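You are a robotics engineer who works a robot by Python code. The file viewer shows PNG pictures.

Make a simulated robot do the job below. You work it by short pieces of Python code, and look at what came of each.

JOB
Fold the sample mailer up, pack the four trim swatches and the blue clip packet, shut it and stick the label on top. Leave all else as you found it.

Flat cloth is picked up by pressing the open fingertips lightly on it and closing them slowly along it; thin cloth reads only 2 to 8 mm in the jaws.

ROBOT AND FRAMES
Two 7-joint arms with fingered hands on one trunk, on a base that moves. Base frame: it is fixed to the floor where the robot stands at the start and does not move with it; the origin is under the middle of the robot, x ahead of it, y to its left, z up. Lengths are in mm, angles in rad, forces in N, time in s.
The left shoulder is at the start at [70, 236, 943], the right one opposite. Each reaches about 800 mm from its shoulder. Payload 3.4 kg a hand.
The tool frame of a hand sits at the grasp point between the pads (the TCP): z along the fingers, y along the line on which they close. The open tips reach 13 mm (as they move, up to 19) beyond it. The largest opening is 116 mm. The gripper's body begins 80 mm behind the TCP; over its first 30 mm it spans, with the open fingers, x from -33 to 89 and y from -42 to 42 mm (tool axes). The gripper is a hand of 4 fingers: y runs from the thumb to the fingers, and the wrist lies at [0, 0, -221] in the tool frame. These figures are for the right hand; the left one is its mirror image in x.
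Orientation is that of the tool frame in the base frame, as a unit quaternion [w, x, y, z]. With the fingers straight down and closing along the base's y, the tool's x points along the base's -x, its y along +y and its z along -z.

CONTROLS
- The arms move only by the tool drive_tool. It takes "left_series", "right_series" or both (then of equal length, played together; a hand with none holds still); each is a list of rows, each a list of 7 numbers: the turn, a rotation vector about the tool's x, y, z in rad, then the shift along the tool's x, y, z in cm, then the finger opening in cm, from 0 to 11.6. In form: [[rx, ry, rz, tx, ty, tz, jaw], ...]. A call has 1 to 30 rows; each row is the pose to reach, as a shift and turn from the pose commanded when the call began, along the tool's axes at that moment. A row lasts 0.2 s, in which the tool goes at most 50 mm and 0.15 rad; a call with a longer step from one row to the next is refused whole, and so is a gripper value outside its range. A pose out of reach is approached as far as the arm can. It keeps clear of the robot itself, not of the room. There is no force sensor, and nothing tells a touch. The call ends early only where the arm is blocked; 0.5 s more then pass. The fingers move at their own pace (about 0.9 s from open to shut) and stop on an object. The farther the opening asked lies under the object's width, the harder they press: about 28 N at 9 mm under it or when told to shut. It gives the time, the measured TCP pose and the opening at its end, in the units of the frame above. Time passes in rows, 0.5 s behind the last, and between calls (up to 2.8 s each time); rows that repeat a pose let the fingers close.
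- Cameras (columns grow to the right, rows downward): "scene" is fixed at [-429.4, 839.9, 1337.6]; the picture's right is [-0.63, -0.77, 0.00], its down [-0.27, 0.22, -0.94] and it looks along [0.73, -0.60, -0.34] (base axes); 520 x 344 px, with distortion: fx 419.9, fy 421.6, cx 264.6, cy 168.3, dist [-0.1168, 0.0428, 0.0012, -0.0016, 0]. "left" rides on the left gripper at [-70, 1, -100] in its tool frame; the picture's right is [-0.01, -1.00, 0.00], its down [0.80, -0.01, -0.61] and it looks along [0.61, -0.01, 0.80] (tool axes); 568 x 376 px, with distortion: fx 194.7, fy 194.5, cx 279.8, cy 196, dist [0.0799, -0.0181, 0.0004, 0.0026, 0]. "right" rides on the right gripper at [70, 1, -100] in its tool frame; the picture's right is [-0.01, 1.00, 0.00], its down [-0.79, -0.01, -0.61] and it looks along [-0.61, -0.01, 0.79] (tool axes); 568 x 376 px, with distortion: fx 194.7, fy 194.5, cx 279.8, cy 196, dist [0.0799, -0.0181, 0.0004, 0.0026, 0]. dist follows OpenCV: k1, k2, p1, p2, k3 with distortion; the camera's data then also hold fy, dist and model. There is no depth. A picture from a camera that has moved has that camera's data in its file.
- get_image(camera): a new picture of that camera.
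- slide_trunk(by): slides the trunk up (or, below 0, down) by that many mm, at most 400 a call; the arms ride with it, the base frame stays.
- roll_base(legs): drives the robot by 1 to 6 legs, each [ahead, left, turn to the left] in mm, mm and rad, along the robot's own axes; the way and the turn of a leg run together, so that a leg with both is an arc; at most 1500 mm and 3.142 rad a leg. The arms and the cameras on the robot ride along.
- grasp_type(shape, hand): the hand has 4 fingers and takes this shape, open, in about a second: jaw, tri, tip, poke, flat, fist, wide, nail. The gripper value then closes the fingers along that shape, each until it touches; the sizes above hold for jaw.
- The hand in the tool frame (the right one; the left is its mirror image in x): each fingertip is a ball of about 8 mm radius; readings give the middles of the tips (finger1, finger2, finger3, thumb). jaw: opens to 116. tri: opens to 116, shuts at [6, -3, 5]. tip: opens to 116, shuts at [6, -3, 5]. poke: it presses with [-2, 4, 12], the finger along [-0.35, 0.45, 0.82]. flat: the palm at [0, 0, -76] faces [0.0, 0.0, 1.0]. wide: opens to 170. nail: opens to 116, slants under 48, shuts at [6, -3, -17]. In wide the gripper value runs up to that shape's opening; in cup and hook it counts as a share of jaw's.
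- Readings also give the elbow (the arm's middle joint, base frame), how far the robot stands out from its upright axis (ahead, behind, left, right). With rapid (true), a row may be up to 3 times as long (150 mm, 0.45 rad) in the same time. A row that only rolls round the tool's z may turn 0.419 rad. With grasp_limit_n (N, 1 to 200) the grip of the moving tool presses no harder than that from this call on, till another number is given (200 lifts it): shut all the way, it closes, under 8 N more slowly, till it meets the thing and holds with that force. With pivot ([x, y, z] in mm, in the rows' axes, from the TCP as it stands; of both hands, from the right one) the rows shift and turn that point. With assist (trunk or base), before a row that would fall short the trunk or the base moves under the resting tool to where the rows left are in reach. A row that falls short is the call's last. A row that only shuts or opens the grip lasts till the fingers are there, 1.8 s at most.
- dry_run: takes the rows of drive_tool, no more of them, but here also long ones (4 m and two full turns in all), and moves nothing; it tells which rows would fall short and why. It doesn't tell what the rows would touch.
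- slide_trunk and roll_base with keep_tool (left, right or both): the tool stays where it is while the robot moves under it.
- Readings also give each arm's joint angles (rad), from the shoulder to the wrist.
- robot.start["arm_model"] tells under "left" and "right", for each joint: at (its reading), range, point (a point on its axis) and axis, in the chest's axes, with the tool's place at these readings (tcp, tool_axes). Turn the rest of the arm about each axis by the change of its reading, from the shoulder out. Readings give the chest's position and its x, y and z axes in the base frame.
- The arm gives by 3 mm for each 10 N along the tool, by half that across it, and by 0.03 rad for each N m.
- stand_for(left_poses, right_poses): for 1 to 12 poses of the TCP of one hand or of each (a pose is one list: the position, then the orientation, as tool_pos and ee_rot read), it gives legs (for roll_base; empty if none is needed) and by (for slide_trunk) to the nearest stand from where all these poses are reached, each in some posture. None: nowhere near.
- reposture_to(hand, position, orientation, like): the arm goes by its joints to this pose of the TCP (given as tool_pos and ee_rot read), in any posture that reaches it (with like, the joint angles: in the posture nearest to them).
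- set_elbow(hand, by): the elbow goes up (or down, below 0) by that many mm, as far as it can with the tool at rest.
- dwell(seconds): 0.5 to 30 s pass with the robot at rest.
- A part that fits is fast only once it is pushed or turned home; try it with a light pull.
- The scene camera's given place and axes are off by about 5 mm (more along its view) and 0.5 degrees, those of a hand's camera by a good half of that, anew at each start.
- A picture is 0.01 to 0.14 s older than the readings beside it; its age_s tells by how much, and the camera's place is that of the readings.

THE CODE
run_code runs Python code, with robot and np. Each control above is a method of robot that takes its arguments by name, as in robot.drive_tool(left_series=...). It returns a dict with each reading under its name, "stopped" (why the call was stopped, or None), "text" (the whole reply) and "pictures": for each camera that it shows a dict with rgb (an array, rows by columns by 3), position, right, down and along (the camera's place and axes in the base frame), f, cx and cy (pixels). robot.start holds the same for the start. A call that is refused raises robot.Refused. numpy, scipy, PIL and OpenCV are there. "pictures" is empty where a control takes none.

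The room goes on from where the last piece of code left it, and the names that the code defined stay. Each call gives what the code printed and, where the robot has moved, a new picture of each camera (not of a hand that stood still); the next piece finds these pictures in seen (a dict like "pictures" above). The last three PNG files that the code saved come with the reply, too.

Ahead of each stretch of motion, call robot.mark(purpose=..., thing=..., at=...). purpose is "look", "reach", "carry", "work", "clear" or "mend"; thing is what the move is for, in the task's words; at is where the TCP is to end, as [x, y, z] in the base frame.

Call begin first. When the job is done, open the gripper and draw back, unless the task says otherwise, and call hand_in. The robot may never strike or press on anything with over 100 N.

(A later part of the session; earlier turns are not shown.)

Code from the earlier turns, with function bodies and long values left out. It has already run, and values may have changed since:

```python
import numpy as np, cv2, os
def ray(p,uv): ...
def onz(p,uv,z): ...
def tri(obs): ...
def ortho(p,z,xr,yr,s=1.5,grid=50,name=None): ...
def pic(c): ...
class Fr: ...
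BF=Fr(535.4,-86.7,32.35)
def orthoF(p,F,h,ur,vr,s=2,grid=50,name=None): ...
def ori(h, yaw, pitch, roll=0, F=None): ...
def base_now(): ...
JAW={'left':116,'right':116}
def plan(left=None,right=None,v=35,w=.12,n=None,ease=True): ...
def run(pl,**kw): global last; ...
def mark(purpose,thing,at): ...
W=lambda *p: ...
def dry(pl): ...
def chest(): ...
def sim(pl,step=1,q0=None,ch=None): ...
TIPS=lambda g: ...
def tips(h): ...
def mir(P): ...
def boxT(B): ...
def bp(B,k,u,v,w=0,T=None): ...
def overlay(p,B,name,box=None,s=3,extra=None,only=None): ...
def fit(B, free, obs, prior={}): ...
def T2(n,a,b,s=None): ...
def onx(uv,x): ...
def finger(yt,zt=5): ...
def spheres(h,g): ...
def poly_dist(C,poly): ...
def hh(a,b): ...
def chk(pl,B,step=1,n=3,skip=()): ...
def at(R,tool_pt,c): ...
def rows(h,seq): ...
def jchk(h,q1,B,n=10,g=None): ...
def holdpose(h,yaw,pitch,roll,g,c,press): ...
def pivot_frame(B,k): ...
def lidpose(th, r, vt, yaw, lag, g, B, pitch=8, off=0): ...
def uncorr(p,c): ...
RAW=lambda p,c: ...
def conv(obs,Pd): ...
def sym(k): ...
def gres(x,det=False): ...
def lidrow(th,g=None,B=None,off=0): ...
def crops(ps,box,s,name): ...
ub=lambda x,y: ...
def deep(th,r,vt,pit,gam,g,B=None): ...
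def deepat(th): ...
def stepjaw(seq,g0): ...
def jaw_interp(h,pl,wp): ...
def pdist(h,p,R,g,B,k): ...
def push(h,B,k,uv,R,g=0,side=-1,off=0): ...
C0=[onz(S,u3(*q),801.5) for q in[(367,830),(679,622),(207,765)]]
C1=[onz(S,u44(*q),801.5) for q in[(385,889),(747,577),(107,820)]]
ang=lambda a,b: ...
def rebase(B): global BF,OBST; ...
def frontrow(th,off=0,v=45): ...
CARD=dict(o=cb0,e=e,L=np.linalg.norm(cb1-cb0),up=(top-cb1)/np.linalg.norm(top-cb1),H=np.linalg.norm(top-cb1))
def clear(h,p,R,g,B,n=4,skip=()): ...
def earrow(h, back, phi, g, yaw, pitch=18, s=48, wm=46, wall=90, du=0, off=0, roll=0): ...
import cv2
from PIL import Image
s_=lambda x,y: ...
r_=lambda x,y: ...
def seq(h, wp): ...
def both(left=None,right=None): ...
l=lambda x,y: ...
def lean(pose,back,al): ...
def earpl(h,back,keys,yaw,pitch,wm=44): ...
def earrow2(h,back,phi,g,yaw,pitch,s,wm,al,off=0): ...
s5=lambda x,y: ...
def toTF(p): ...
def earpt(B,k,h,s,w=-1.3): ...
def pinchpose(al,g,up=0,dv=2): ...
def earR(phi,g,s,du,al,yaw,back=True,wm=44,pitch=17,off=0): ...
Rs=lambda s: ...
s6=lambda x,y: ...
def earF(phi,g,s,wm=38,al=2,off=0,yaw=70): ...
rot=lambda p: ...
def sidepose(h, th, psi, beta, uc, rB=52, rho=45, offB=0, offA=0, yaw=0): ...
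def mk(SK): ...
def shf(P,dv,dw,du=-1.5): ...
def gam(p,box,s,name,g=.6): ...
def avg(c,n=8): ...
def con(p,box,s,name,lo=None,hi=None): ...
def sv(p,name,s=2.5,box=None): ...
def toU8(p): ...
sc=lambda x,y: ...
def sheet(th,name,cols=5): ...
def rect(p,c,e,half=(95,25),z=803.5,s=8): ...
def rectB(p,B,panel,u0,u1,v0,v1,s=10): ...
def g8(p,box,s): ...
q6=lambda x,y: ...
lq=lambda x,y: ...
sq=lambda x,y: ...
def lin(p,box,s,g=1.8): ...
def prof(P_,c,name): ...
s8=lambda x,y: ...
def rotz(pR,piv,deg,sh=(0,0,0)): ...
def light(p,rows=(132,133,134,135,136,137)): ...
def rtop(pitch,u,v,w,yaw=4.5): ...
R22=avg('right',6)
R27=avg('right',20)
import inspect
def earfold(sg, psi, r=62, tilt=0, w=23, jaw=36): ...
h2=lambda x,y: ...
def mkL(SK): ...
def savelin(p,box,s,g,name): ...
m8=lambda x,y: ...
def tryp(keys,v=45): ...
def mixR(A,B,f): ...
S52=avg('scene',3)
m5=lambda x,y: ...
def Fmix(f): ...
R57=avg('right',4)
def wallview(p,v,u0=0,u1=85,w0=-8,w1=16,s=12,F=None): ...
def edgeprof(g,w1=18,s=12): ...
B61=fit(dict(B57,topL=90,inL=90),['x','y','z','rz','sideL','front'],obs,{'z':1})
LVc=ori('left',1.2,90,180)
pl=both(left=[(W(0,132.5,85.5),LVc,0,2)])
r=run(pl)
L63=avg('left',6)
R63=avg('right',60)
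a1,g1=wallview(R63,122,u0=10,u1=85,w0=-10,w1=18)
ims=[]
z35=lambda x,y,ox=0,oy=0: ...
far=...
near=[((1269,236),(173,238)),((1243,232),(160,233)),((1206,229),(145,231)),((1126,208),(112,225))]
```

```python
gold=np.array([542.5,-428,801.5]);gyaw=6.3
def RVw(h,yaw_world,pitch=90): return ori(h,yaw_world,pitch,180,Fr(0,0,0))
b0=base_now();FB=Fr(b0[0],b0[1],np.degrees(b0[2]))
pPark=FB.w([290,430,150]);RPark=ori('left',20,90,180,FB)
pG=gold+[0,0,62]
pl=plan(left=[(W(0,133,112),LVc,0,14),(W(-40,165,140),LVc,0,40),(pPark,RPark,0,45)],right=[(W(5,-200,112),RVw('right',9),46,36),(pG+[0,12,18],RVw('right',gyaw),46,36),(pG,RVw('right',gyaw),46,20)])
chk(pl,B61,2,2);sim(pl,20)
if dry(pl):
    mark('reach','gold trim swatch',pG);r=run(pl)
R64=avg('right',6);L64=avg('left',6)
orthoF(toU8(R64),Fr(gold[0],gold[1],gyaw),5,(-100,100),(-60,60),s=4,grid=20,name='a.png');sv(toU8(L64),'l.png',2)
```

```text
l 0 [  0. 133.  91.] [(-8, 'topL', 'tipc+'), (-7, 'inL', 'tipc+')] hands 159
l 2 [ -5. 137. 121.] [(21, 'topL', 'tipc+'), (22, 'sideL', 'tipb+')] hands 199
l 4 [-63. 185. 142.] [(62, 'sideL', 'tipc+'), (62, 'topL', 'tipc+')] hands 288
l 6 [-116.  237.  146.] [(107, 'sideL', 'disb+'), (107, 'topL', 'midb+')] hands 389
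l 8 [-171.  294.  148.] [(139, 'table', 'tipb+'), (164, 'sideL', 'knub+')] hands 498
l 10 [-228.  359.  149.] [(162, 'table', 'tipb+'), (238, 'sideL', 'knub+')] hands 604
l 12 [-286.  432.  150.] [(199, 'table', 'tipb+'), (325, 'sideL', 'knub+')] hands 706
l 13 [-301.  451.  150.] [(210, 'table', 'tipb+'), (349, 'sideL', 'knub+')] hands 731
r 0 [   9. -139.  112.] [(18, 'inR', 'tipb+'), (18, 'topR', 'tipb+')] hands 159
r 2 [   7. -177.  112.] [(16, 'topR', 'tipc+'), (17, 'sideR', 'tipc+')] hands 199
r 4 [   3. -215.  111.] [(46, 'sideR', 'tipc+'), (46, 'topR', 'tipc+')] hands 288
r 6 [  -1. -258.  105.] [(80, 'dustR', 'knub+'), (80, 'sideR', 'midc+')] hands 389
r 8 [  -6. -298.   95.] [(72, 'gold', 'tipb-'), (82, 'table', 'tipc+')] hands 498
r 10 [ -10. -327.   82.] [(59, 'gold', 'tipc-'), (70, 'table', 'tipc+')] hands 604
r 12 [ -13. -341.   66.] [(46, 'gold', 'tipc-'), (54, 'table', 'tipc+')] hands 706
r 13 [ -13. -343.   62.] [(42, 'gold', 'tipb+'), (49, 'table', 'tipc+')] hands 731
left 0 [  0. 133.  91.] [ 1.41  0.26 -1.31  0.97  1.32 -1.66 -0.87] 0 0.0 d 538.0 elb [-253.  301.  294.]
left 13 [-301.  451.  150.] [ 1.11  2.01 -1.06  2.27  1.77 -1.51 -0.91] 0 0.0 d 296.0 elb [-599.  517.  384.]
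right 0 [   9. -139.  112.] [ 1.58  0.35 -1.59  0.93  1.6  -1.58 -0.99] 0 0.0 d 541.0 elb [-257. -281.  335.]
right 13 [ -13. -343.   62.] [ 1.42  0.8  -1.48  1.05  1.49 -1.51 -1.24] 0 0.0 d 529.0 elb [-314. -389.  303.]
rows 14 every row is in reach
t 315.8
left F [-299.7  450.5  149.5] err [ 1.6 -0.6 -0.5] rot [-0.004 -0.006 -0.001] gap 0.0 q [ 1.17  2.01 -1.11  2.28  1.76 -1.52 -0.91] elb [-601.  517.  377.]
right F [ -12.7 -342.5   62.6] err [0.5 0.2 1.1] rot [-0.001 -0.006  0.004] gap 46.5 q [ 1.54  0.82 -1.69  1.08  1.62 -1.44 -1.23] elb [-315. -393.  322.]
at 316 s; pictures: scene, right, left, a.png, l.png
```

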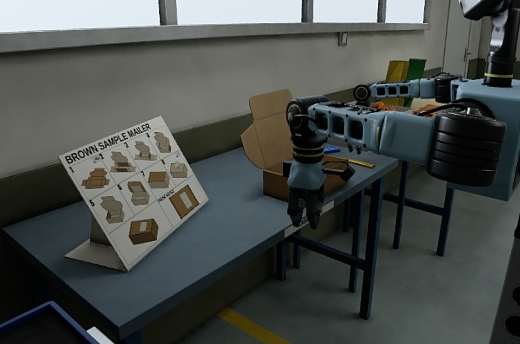

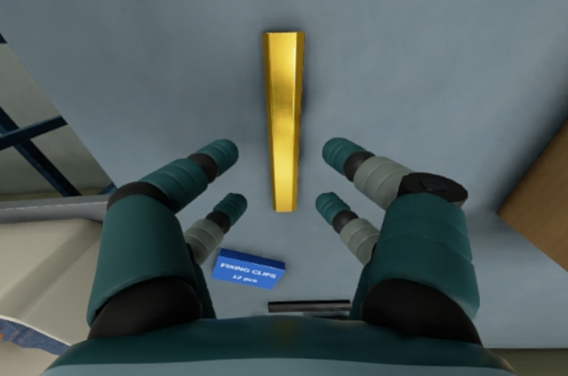

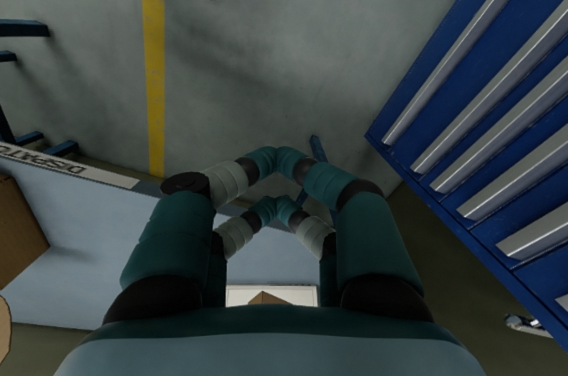

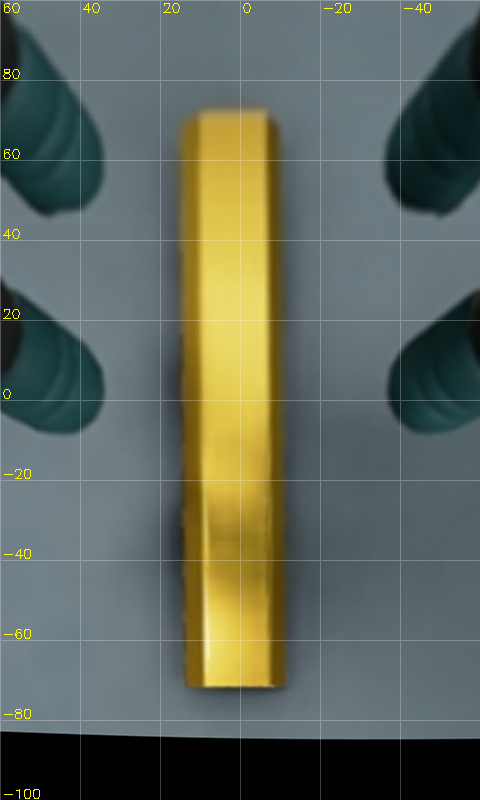

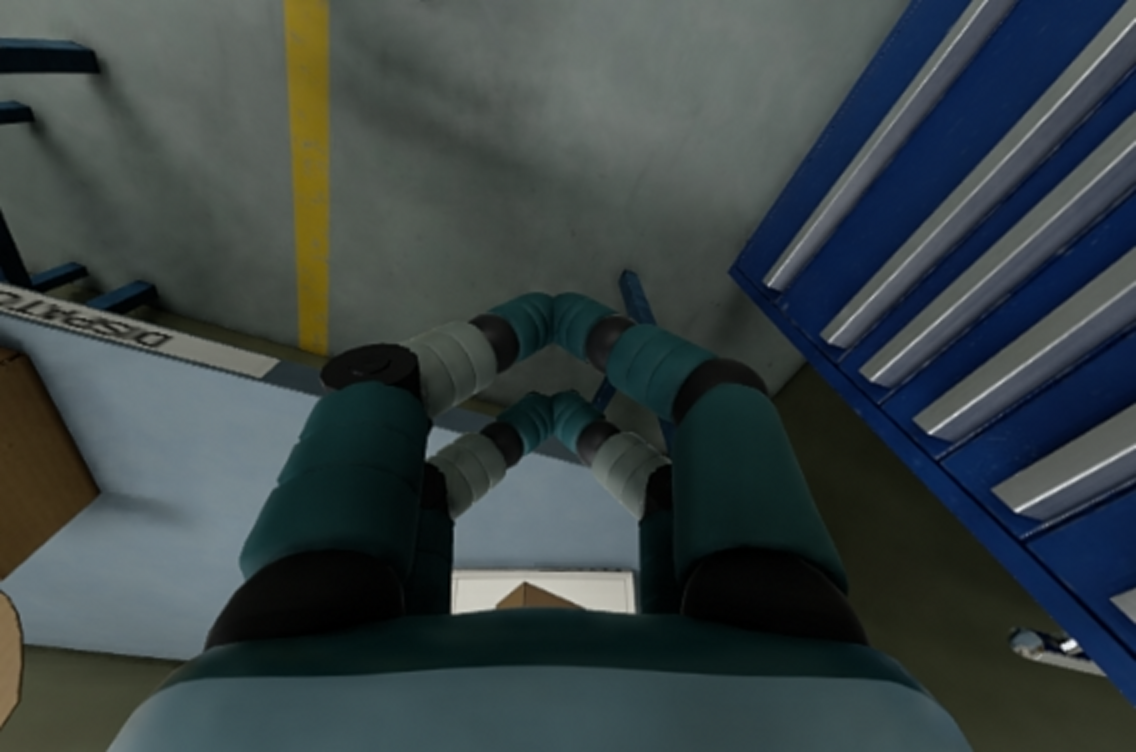

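```python
print('cabinet',toTF(onz(L64,h2(730,270),60)),toTF(onz(L64,h2(918,0),60)))
Fg=Fr(gold[0],gold[1],gyaw);pg=Fg.w([0,1.2,0]);pg[2]=813.5;Rg=RVw('right',gyaw+.4)
mark('reach','gold trim swatch',pg)
r=run(both(right=[(pg+[0,0,14],Rg,40,1),(pg,Rg,40,2),(pg,Rg,0,3)]),grasp_limit_n=10);print(tips('right'))
R65=pic('right');sv(R65,'r.png',2)
```

```text
cabinet [ -54.8  842.1 -742. ] [-552.6  850.3 -742. ]
t 318.5
left F [-300.4  451.3  149.8] err [ 0.8  0.2 -0.2] rot [-0.002 -0.006 -0.001] gap 0.0 q [ 1.17  2.01 -1.11  2.28  1.76 -1.53 -0.91] elb [-601.  517.  377.]
right F [ -14.3 -341.2   17.1] err [-1.2  0.3  5.6] rot [-0.001 -0.006  0.005] gap 13.6 q [ 1.45  0.78 -1.68  1.03  1.6  -1.35 -1.25] elb [-308. -383.  304.]
[[ -32.5 -326.8   12.7]
 [   5.5 -330.2   14.1]
 [   4.4 -355.5   14.5]
 [ -33.2 -353.3   12.1]]
at 319 s; pictures: scene, right, r.png
```

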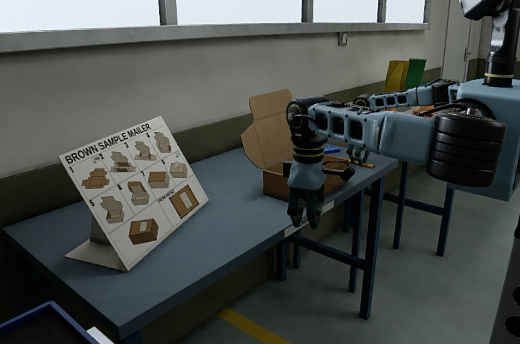

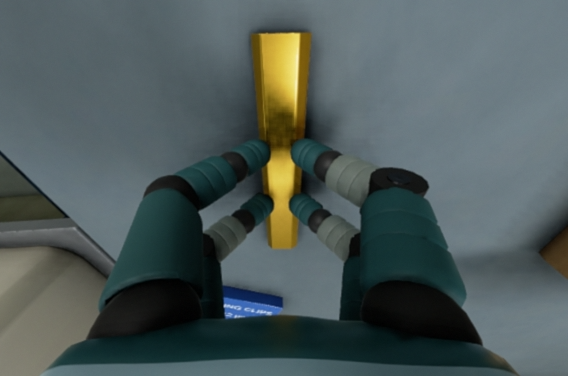

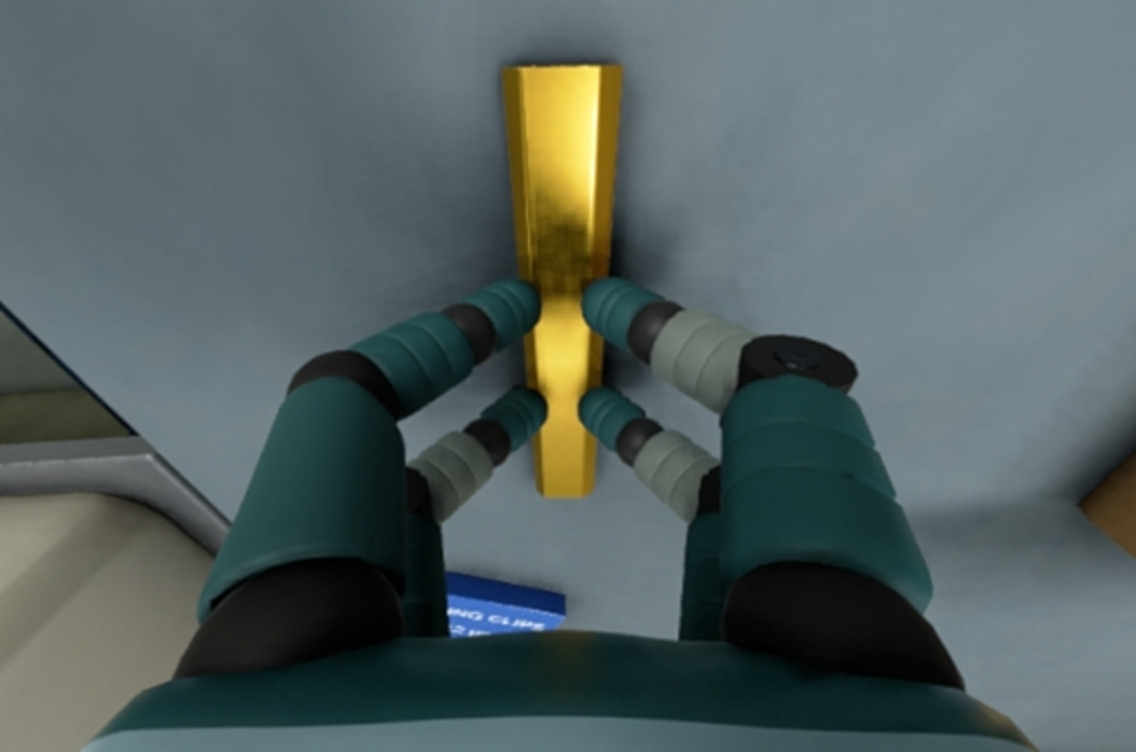

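```python
mark('mend','gold trim swatch',pg+[0,0,24])
r=run(both(right=[(pg+[0,0,8],Rg,40,1),(pg+[0,0,24],Rg,40,1)]))
last=robot.grasp_type(shape='nail',hand='right');print(last['text'])
JAW['right']=116
r=run(both(right=[(pg+[0,0,24],Rg,36,1)]),grasp_limit_n=200);print(last['right_fingertips'],last['right_finger_gap'])
R66=avg('right',4);sv(toU8(R66),'r.png',2);S66=avg('scene',6);sv(toU8(S66),'s.png',8,(300,110,400,190))
```

```text
t 319.5
left F [-300.   450.9  150. ] err [ 1.3 -0.2  0. ] rot [-0.002 -0.006 -0.001] gap 0.0 q [ 1.17  2.01 -1.11  2.28  1.76 -1.53 -0.91] elb [-601.  517.  377.]
right F [ -12.  -341.6   37.6] err [1.1 0.  2.1] rot [-0.001 -0.004  0.007] gap 37.7 q [ 1.48  0.8  -1.67  1.06  1.59 -1.4  -1.24] elb [-314. -388.  310.]
time_s: 320.4
left_tool_pos: [108.0, 295.5, 952.0]
left_ee_rot: [0.001, 0.964, 0.267, 0.003]
left_finger_gap: 0.0
left_shape: jaw
left_fingertips: [[-19.4, 4.4, 2.6], [19.1, 4.5, 3.8], [19.3, -4.5, 5.1], [-18.9, -4.6, 2.8]]
left_joint angles: [1.171, 2.009, -1.11, 2.283, 1.758, -1.527, -0.911]
left_elbow: [-200.1, 302.3, 1179.2]
right_tool_pos: [543.2, -426.7, 839.5]
right_ee_rot: [0.002, -0.062, 0.998, -0.001]
right_finger_gap: 114.4
right_shape: nail
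right_fingertips: [[19.3, 64.3, 5.4], [-19.3, 64.4, 5.4], [-18.2, -65.2, 4.6], [18.8, -64.5, 5.4]]
right_joint angles: [1.484, 0.799, -1.667, 1.056, 1.593, -1.396, -1.243]
right_elbow: [256.0, -530.1, 1111.8]
trunk travel left (down, up): [-640.0, 300.0]
robot x, y, heading: [-95.8, -182.0, 0.192]
stands out: [623.0, 263.0, 560.0, 475.0]
chest position: [-94.3, -180.4, 1132.5]
chest axes: [[0.9817, 0.1904, -0.002], [-0.1904, 0.9817, -0.0003], [0.0019, 0.0007, 1.0]]
t 322.4
left F [-300.   450.9  150. ] err [ 1.3 -0.2  0. ] rot [-0.002 -0.006 -0.001] gap 0.0 q [ 1.17  2.01 -1.11  2.28  1.76 -1.53 -0.91] elb [-601.  517.  377.]
right F [ -12.2 -341.6   37.5] err [ 0.8 -0.1  2. ] rot [-0.003 -0.004  0.007] gap 36.6 q [ 1.48  0.8  -1.67  1.06  1.59 -1.4  -1.24] elb [-314. -388.  310.]
[[18.8, 24.5, -16.8], [-19.4, 24.7, -16.4], [-18.7, -24.8, -17.4], [19.0, -25.3, -16.0]] 36.6
at 322 s; pictures: scene, right, r.png, s.png
```

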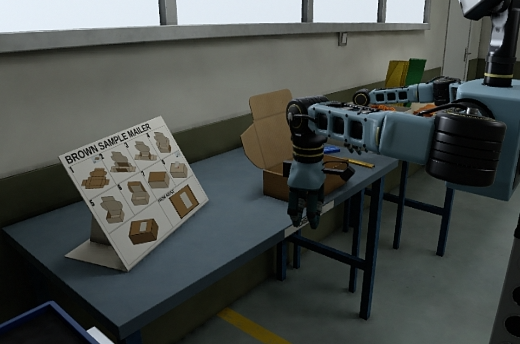

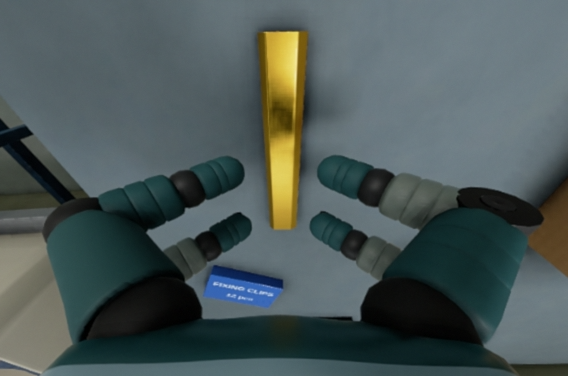

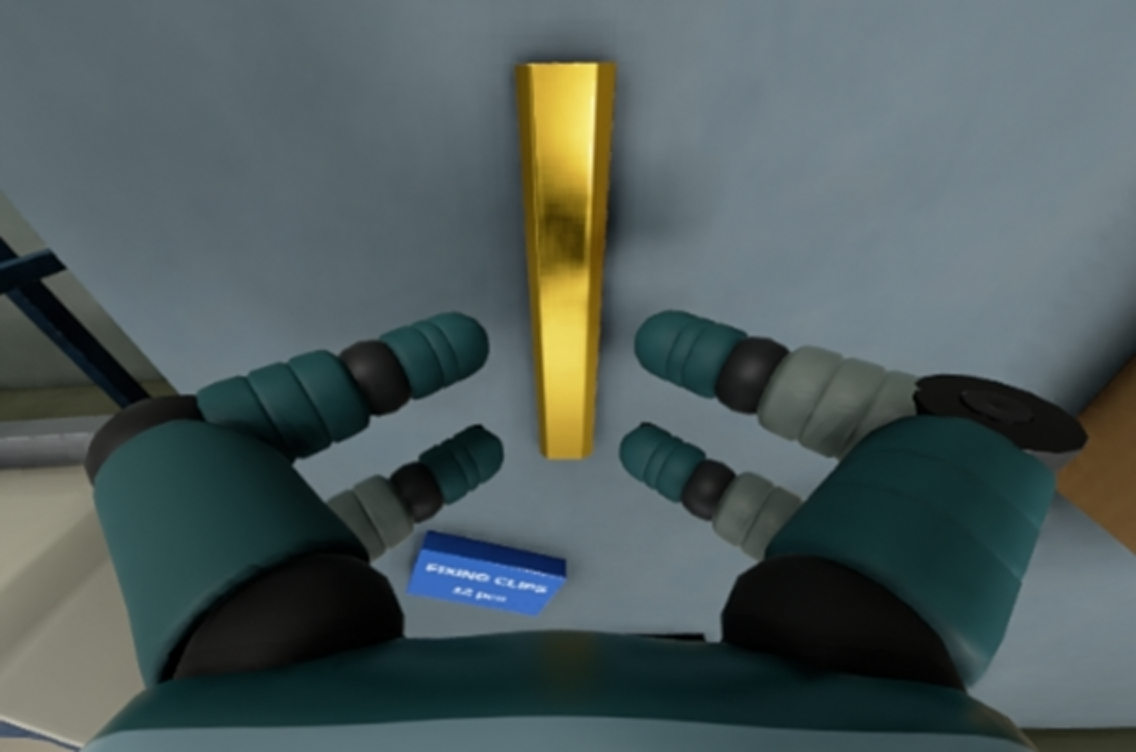

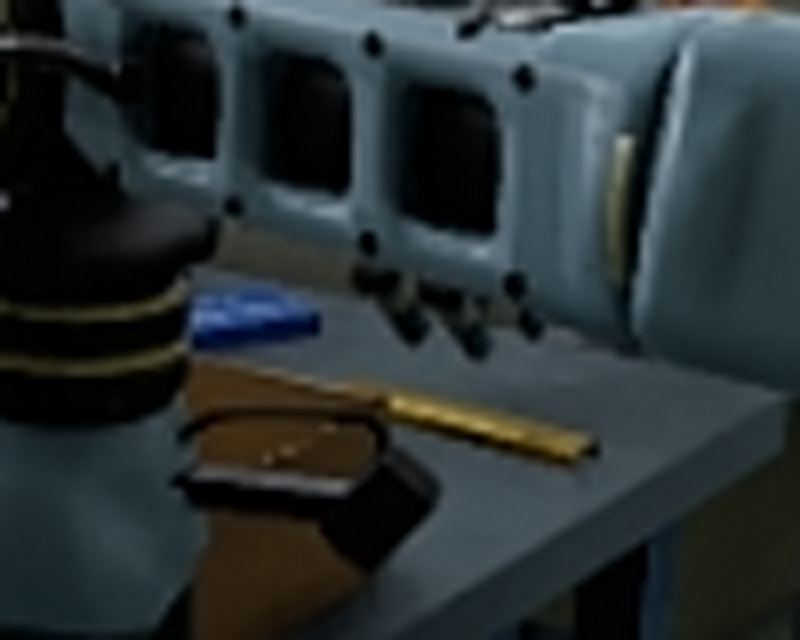

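```python
pg=Fg.w([16,1.5,0]);pg[2]=788.5
mark('reach','gold trim swatch',pg)
r=run(both(right=[(pg+[0,0,14],Rg,36,2),(pg,Rg,36,2)]));print(last['right_fingertips'],tips('right'))
r=run(both(right=[(pg,Rg,0,1)]),grasp_limit_n=5);print(last['right_fingertips'],tips('right'))
R67=pic('right');sv(R67,'r.png',2)
```

```text
t 323.8
left F [-300.4  451.3  149.9] err [ 0.8  0.2 -0.1] rot [-0.002 -0.006 -0.001] gap 0.0 q [ 1.17  2.01 -1.11  2.28  1.76 -1.52 -0.91] elb [-601.  517.  377.]
right F [   4.3 -340.9   -9.2] err [1.4 1.7 4.3] rot [-0.001 -0.006  0.003] gap 35.4 q [ 1.38  0.67 -1.65  0.83  1.59 -1.32 -1.34] elb [-297. -360.  284.]
[[18.8, 24.5, -16.8], [-18.6, 24.9, -16.1], [-18.7, -24.8, -17.4], [17.8, -24.7, -16.5]] [[ -12.7 -315.1    7.5]
 [  24.6 -317.4    7. ]
 [  21.1 -367.     8.3]
 [ -15.3 -364.2    7.2]]
t 324.6
left F [-300.4  451.4  149.8] err [ 0.9  0.3 -0.2] rot [-0.002 -0.006 -0.001] gap 0.0 q [ 1.17  2.01 -1.11  2.28  1.76 -1.53 -0.91] elb [-601.  517.  377.]
right F [   4.2 -340.4   -9.2] err [1.3 2.2 4.3] rot [-0.001 -0.006  0.005] gap 18.7 q [ 1.38  0.67 -1.65  0.83  1.59 -1.32 -1.34] elb [-297. -360.  284.]
[[18.4, 17.9, -16.5], [-19.3, 18.3, -16.8], [-19.2, -19.1, -16.9], [18.9, -17.9, -16.3]] [[ -12.9 -321.2    7.2]
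 [  24.7 -323.5    7.7]
 [  21.9 -360.8    7.8]
 [ -16.  -356.9    7. ]]
at 325 s; pictures: scene, right, r.png
```

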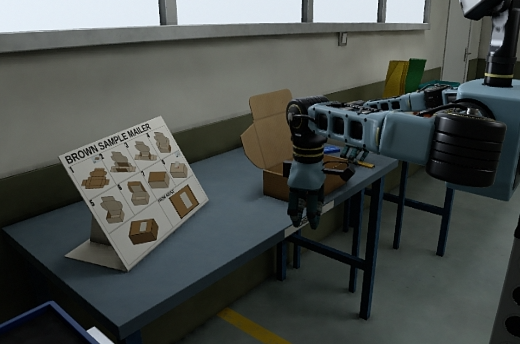

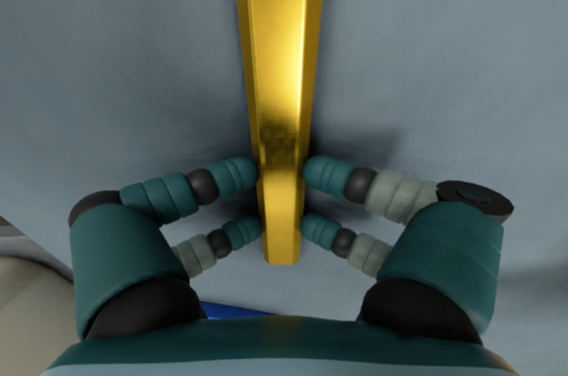

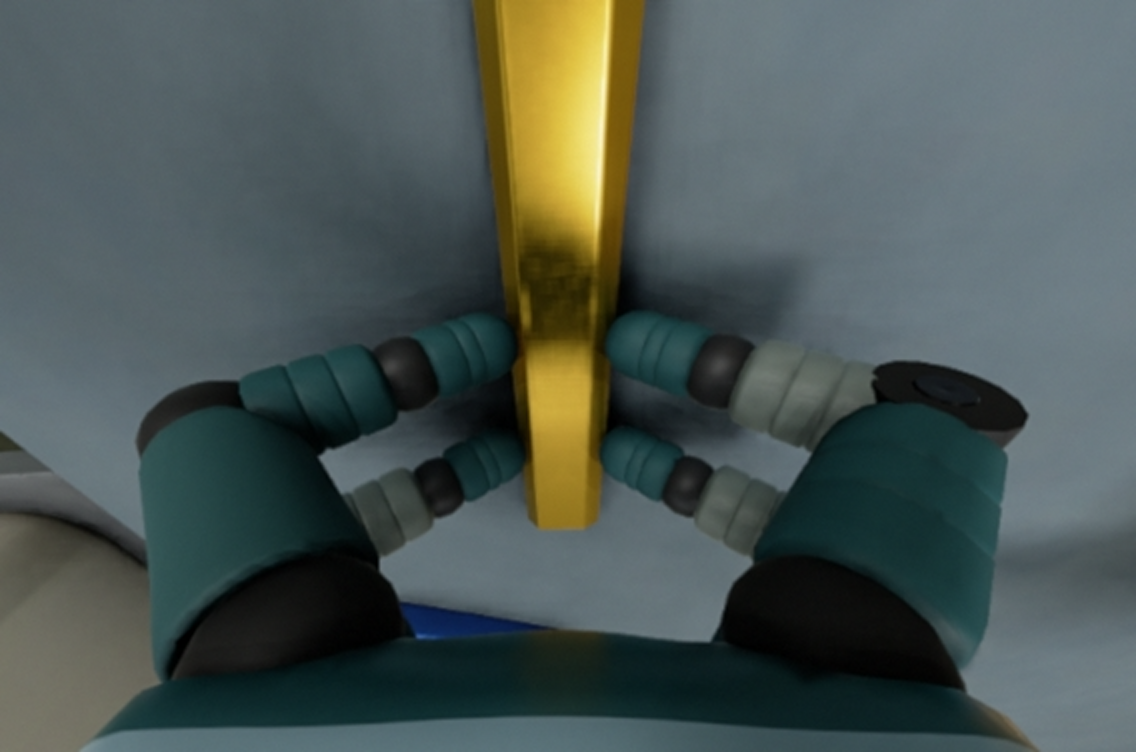

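```python
mark('carry','gold trim swatch',pg+[0,0,64])
r=run(both(right=[(pg+[0,0,24],Rg,0,3),(pg+[0,0,64],Rg,0,2)]));print(last['right_fingertips'])
R68=avg('right',3);sv(toU8(R68),'r.png',2)
ch=chest();Fc=Fr(ch[0],ch[1],np.degrees(ch[3]))
im=toU8(S52)
ex=[]
for y_ in (130,-130):
    ex.append([BF.l(np.r_[Fc.w([x_,y_,0])[:2],ch[2]+z_]) for x_,z_ in((100,60),(100,-200),(-100,-200),(-100,60),(100,60))])
overlay(im,None,'s.png',box=(380,0,520,344),s=3,extra=ex)
```

```text
t 326.3
left F [-299.5  450.7  150.2] err [ 1.7 -0.4  0.2] rot [-0.002 -0.004 -0.001] gap 0.0 q [ 1.17  2.01 -1.12  2.28  1.75 -1.52 -0.91] elb [-601.  521.  382.]
right F [   2.9 -342.2   50.8] err [-0.1  0.4  0.3] rot [-0.001 -0.006  0.005] gap 0.0 q [ 1.49  0.73 -1.64  0.94  1.6  -1.43 -1.29] elb [-303. -376.  312.]
[[18.8, 5.4, -17.1], [-19.1, 7.3, -17.4], [-19.3, -7.4, -16.4], [17.5, -6.8, -16.7]]
at 326 s; pictures: scene, right, r.png, s.png
```

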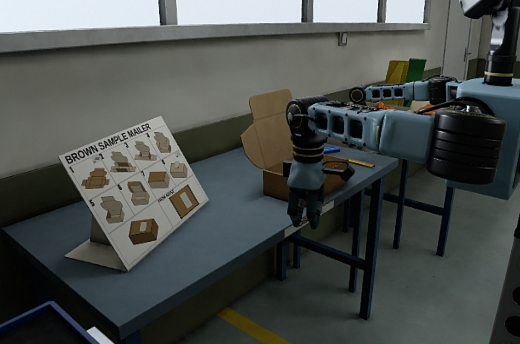

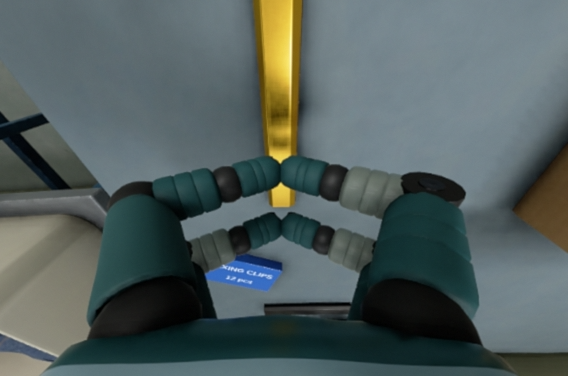

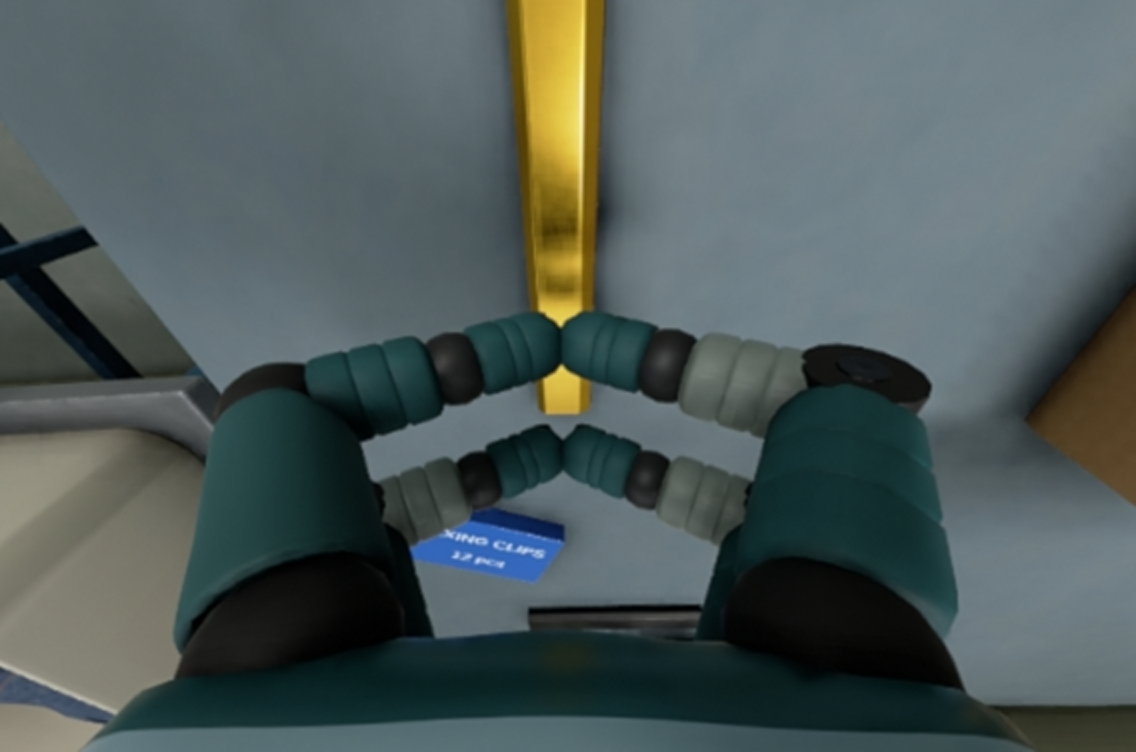

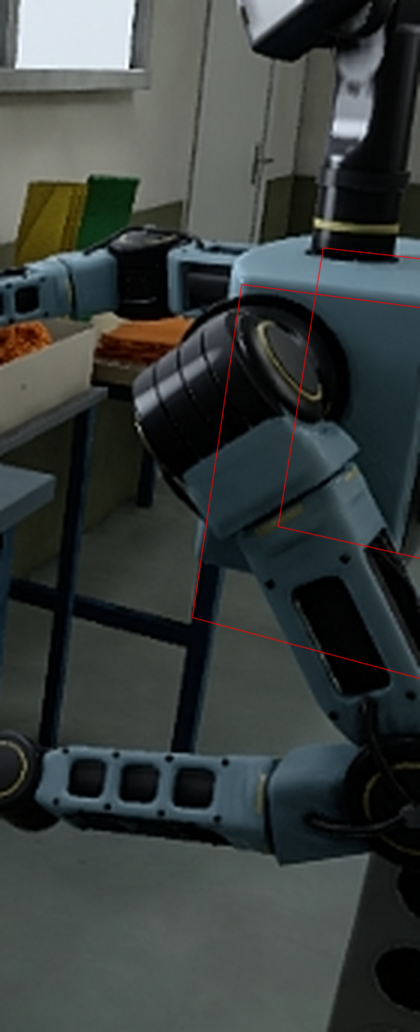

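```python
def onplane(p,uv,F,u):
    o=F.l(p['position']);d=ray(p,uv)[0]@F.R;return o+d*(u-o[0])/d[0]
for a_,b_,c_,d_ in far:
    o=[(R63,z35(*a_)),(R57,z35(*b_,525,100)),(R27,z35(*c_,1050)),(R22,h2(*d_))]
    print([])
for p_,pts_ in ((R63,[z35(*x[0]) for x in far]),(R57,[z35(*x[1],525,100) for x in far]),(R27,[z35(*x[2],1050) for x in far]),(R22,[h2(*x[3]) for x in far])):
    u_=Fg.l(onz(p_,pts_[0],801.5))[0];print(round(u_,1),[(onplane(p_,q_,Fg,u_)[1:]+[0,.5]).round(1).tolist() for q_ in pts_])
savelin(R67,(215,130,345,280),7,1.5,'a.png')
savelin(R27,(10,45,80,85),14,1.6,'b.png')
```

```text
[]
[]
[]
[]
68.6 [[14.2, 0.0], [14.3, 8.1], [10.2, 11.3], [-7.2, 9.8]]
66.9 [[16.5, -0.0], [16.6, 7.8], [11.9, 10.6], [-5.0, 10.0]]
69.4 [[14.5, 0.0], [14.8, 8.5], [10.8, 10.8], [-6.8, 10.2]]
71.4 [[14.6, 0.0], [15.5, 7.6], [10.9, 11.1], [-5.7, 11.0]]
at 326 s; pictures: a.png, b.png
```

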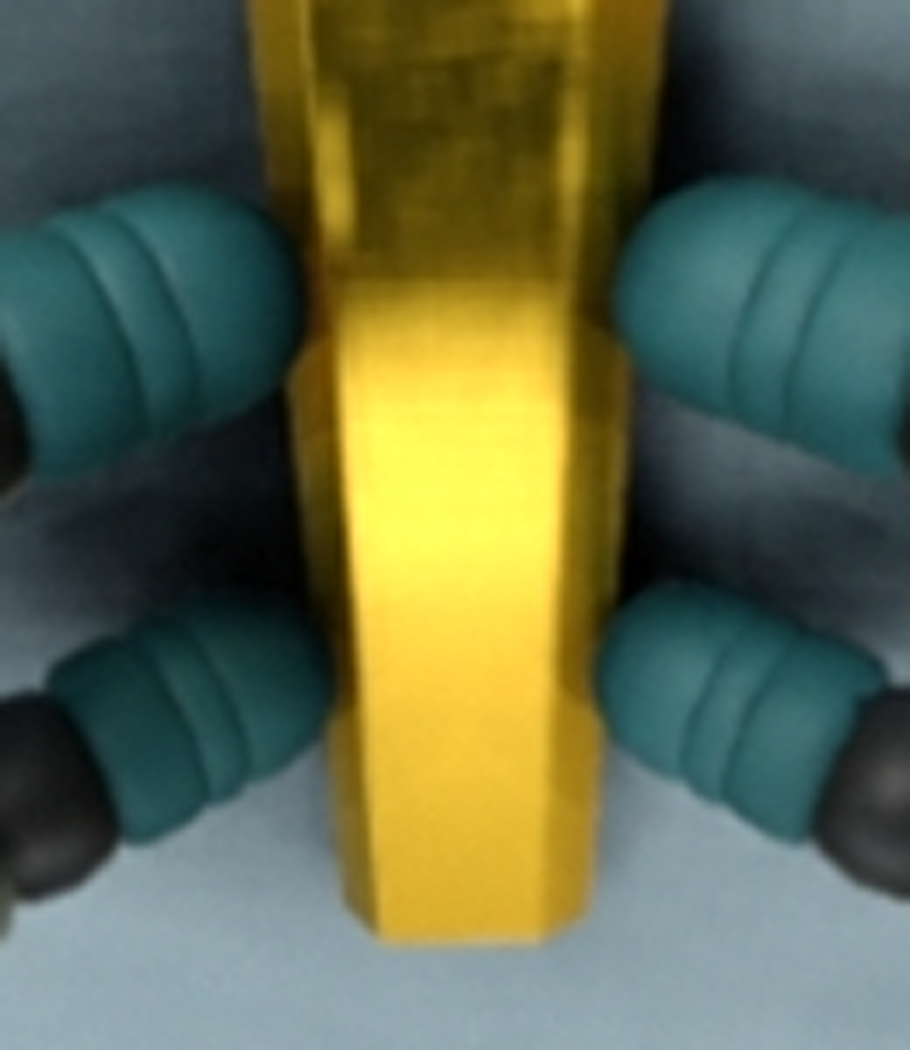

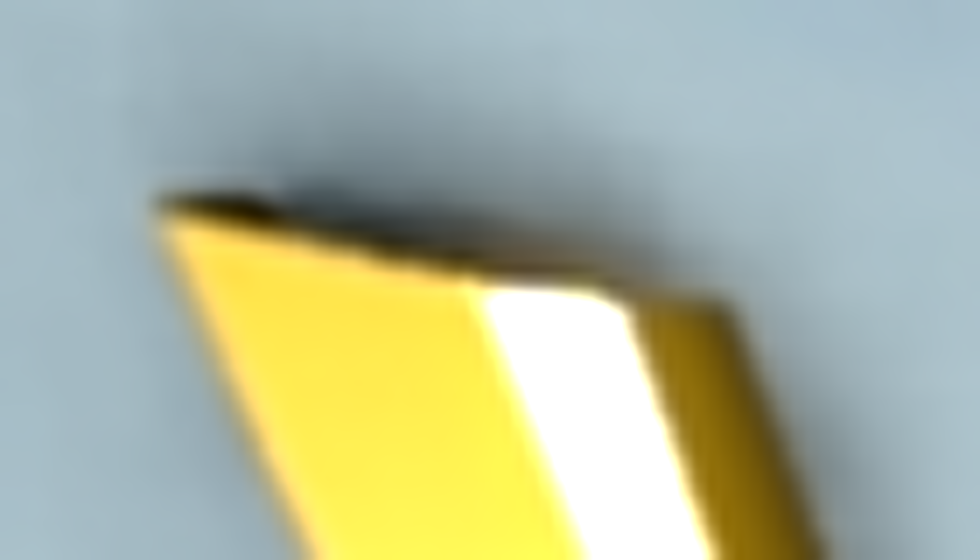

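```python
orthoF(toU8(R68),Fg,7,(-100,100),(-60,60),s=4,grid=20,name='a.png')
pg=Fg.w([0,1.0,0]);pg[2]=805.5
mark('mend','gold trim swatch',pg)
last=robot.grasp_type(shape='jaw',hand='right');JAW['right']=116
r=run(both(right=[(pg+[0,0,42],Rg,40,2),(pg+[0,0,16],Rg,40,2),(pg,Rg,40,2)]),grasp_limit_n=200);print(last['right_fingertips'],tips('right'))
R69=pic('right');savelin(R69,(215,110,345,260),7,1.5,'b.png')
```

```text
t 329.0
left F [-301.2  453.2  149.6] err [ 0.1  2.1 -0.4] rot [-0.004 -0.006 -0.001] gap 0.0 q [ 1.17  2.   -1.11  2.28  1.75 -1.52 -0.91] elb [-599.  519.  380.]
right F [ -13.  -341.5   10.5] err [0.1 0.3 7. ] rot [-0.006 -0.001  0.005] gap 34.9 q [ 1.44  0.76 -1.7   1.    1.6  -1.34 -1.26] elb [-308. -384.  300.]
[[18.7, 22.4, 2.6], [-19.2, 20.1, 3.0], [-18.5, -20.4, 3.6], [18.9, -24.6, 4.2]] [[ -30.  -317.8    7.7]
 [   7.6 -322.8    7.4]
 [   4.  -363.2    7.1]
 [ -33.6 -364.7    6.4]]
at 329 s; pictures: scene, right, a.png, b.png
```

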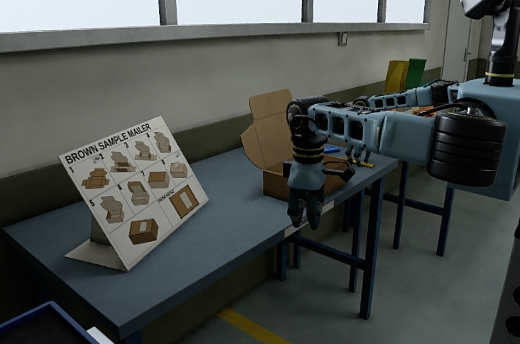

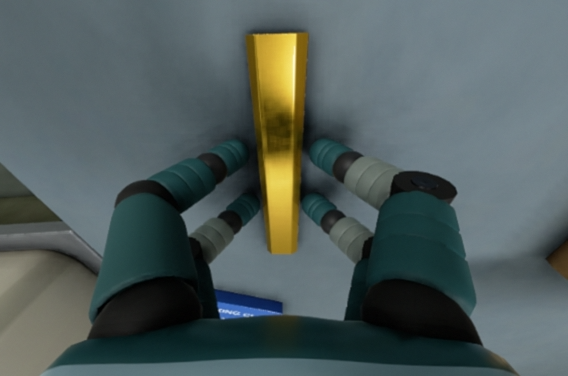

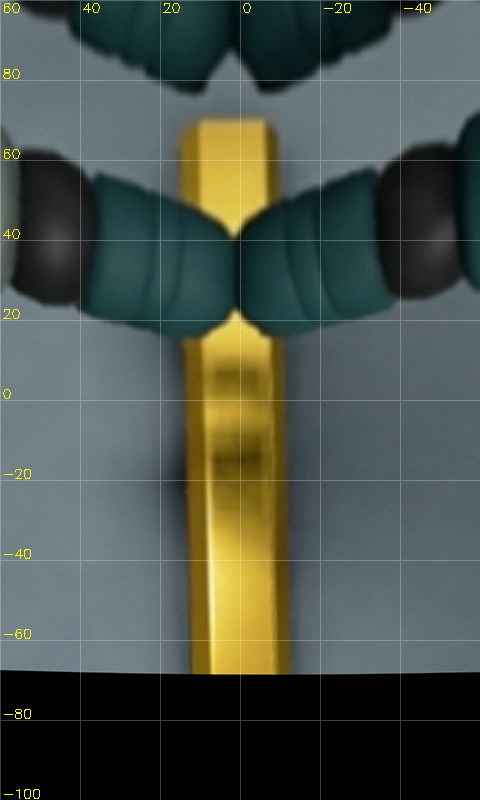

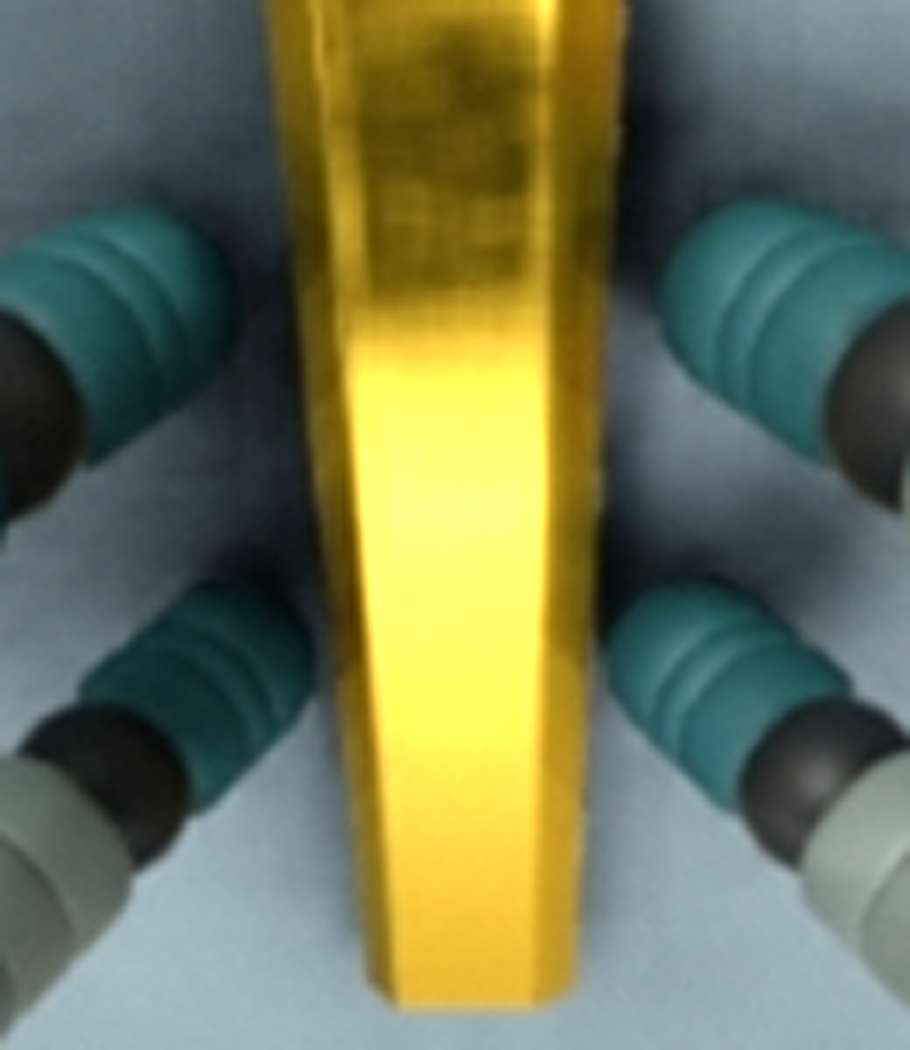

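```python
mark('reach','gold trim swatch',pg)
r=run(both(right=[(pg,Rg,0,1)]),grasp_limit_n=14);print(last['right_fingertips'],tips('right'))
R70=avg('right',3)
mark('carry','gold trim swatch',pg+[0,0,15])
r=run(both(right=[(pg+[0,0,15],Rg,0,3)]));print(last['right_fingertips'],tips('right'))
R71=avg('right',3)
Image.fromarray(np.concatenate([np.array(lin(p_,(225,20,335,270),4,1.5)) for p_ in (R70,R71)],1)).save('a.png')
```

```text
t 329.8
left F [-301.4  452.9  149.8] err [-0.2  1.8 -0.2] rot [-0.004 -0.006 -0.001] gap 0.0 q [ 1.17  2.   -1.11  2.28  1.75 -1.52 -0.91] elb [-599.  519.  380.]
right F [ -12.7 -341.7   10.4] err [0.3 0.  6.9] rot [-0.008 -0.003  0.007] gap 29.0 q [ 1.44  0.76 -1.7   1.    1.6  -1.34 -1.26] elb [-308. -384.  300.]
[[19.1, 18.1, 2.7], [-18.6, 18.0, 3.4], [-18.6, -19.2, 3.2], [19.1, -20.3, 2.9]] [[ -30.5 -322.4    7.5]
 [   7.1 -325.1    6.9]
 [   4.5 -362.2    7.4]
 [ -33.2 -360.7    7.6]]
t 331.0
left F [-300.   450.9  149.5] err [ 1.3 -0.2 -0.5] rot [-0.002 -0.006 -0.001] gap 0.0 q [ 1.17  2.01 -1.11  2.28  1.75 -1.52 -0.91] elb [-601.  519.  380.]
right F [ -13.  -341.8   19.1] err [ 0.1 -0.   0.6] rot [-0.005 -0.005  0.007] gap 18.0 q [ 1.46  0.78 -1.69  1.03  1.6  -1.35 -1.25] elb [-312. -388.  302.]
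[[18.9, 12.1, 2.7], [-17.8, 11.0, 2.3], [-18.8, -10.9, 2.2], [18.9, -12.9, 3.3]] [[ -31.  -328.4   16.2]
 [   5.6 -332.1   16.9]
 [   5.  -354.    17.1]
 [ -32.7 -353.3   15.7]]
at 331 s; pictures: scene, right, a.png
```

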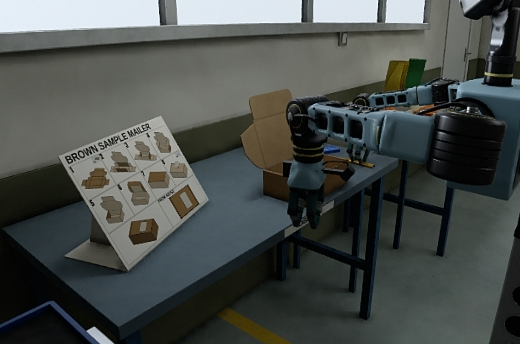

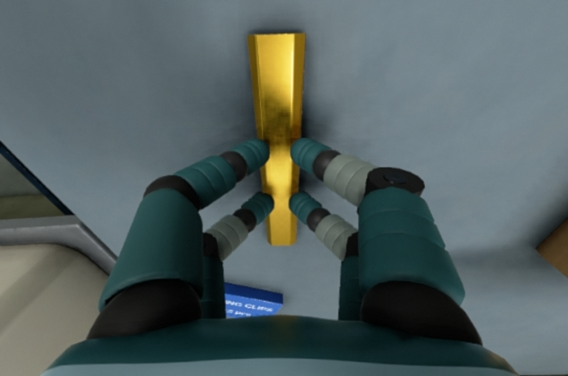

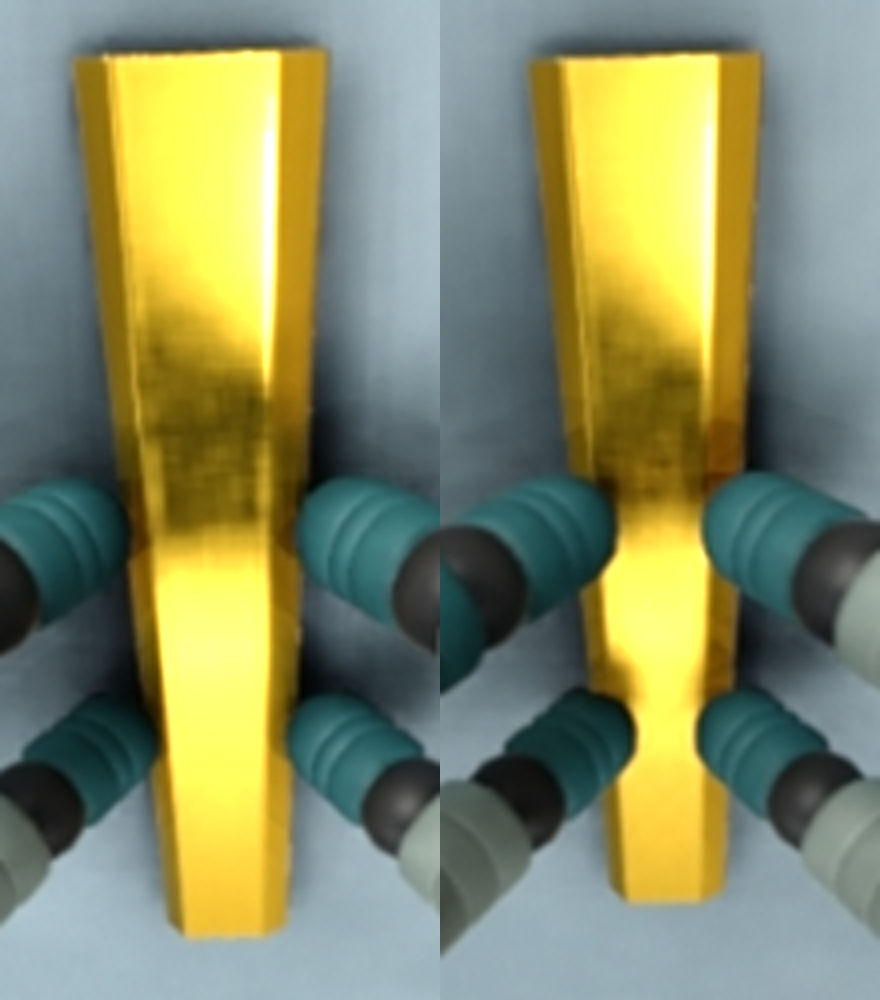

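```python
pg=Fg.w([0,1.0,0]);pg[2]=812.3
mark('mend','gold trim swatch',pg)
r=run(both(right=[(pg+[0,0,8],Rg,36,1),(pg,Rg,36,2)]));print(last['right_fingertips'],tips('right'))
r=run(both(right=[(pg,Rg,0,1)]),grasp_limit_n=10);print(last['right_fingertips'],tips('right'))
R72=avg('right',6);savelin(R72,(215,110,345,260),7,1.5,'b.png')
```

```text
t 332.7
left F [-300.   450.8  149.4] err [ 1.3 -0.3 -0.6] rot [-0.002 -0.006 -0.001] gap 0.0 q [ 1.17  2.01 -1.11  2.28  1.75 -1.52 -0.91] elb [-601.  519.  380.]
right F [ -12.9 -342.    12.5] err [ 0.2 -0.2  2.2] rot [-0.005 -0.005  0.007] gap 35.6 q [ 1.44  0.78 -1.69  1.02  1.6  -1.34 -1.25] elb [-310. -387.  300.]
[[18.8, 25.9, 5.4], [-19.5, 25.9, 4.5], [-18.4, -26.5, 5.5], [18.6, -26.7, 4.5]] [[ -29.8 -314.9    6.9]
 [   8.4 -317.5    8. ]
 [   3.6 -369.7    7.2]
 [ -33.3 -367.4    8. ]]
t 334.3
left F [-300.4  451.2  149.2] err [ 0.8  0.1 -0.8] rot [-0.002 -0.006 -0.001] gap 0.0 q [ 1.17  2.01 -1.11  2.28  1.75 -1.52 -0.91] elb [-601.  519.  380.]
right F [ -12.2 -341.3   14.1] err [0.9 0.4 3.8] rot [-0.003 -0.008  0.005] gap 18.3 q [ 1.44  0.78 -1.68  1.02  1.6  -1.34 -1.25] elb [-311. -384.  304.]
[[18.8, 13.3, 3.2], [-18.2, 14.0, 2.9], [-18.3, -14.8, 3.0], [18.8, -15.4, 3.6]] [[ -29.9 -326.7   10.7]
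 [   7.  -328.7   11.3]
 [   5.1 -357.4   11.3]
 [ -32.  -355.4   10.4]]
at 334 s; pictures: scene, right, b.png
```

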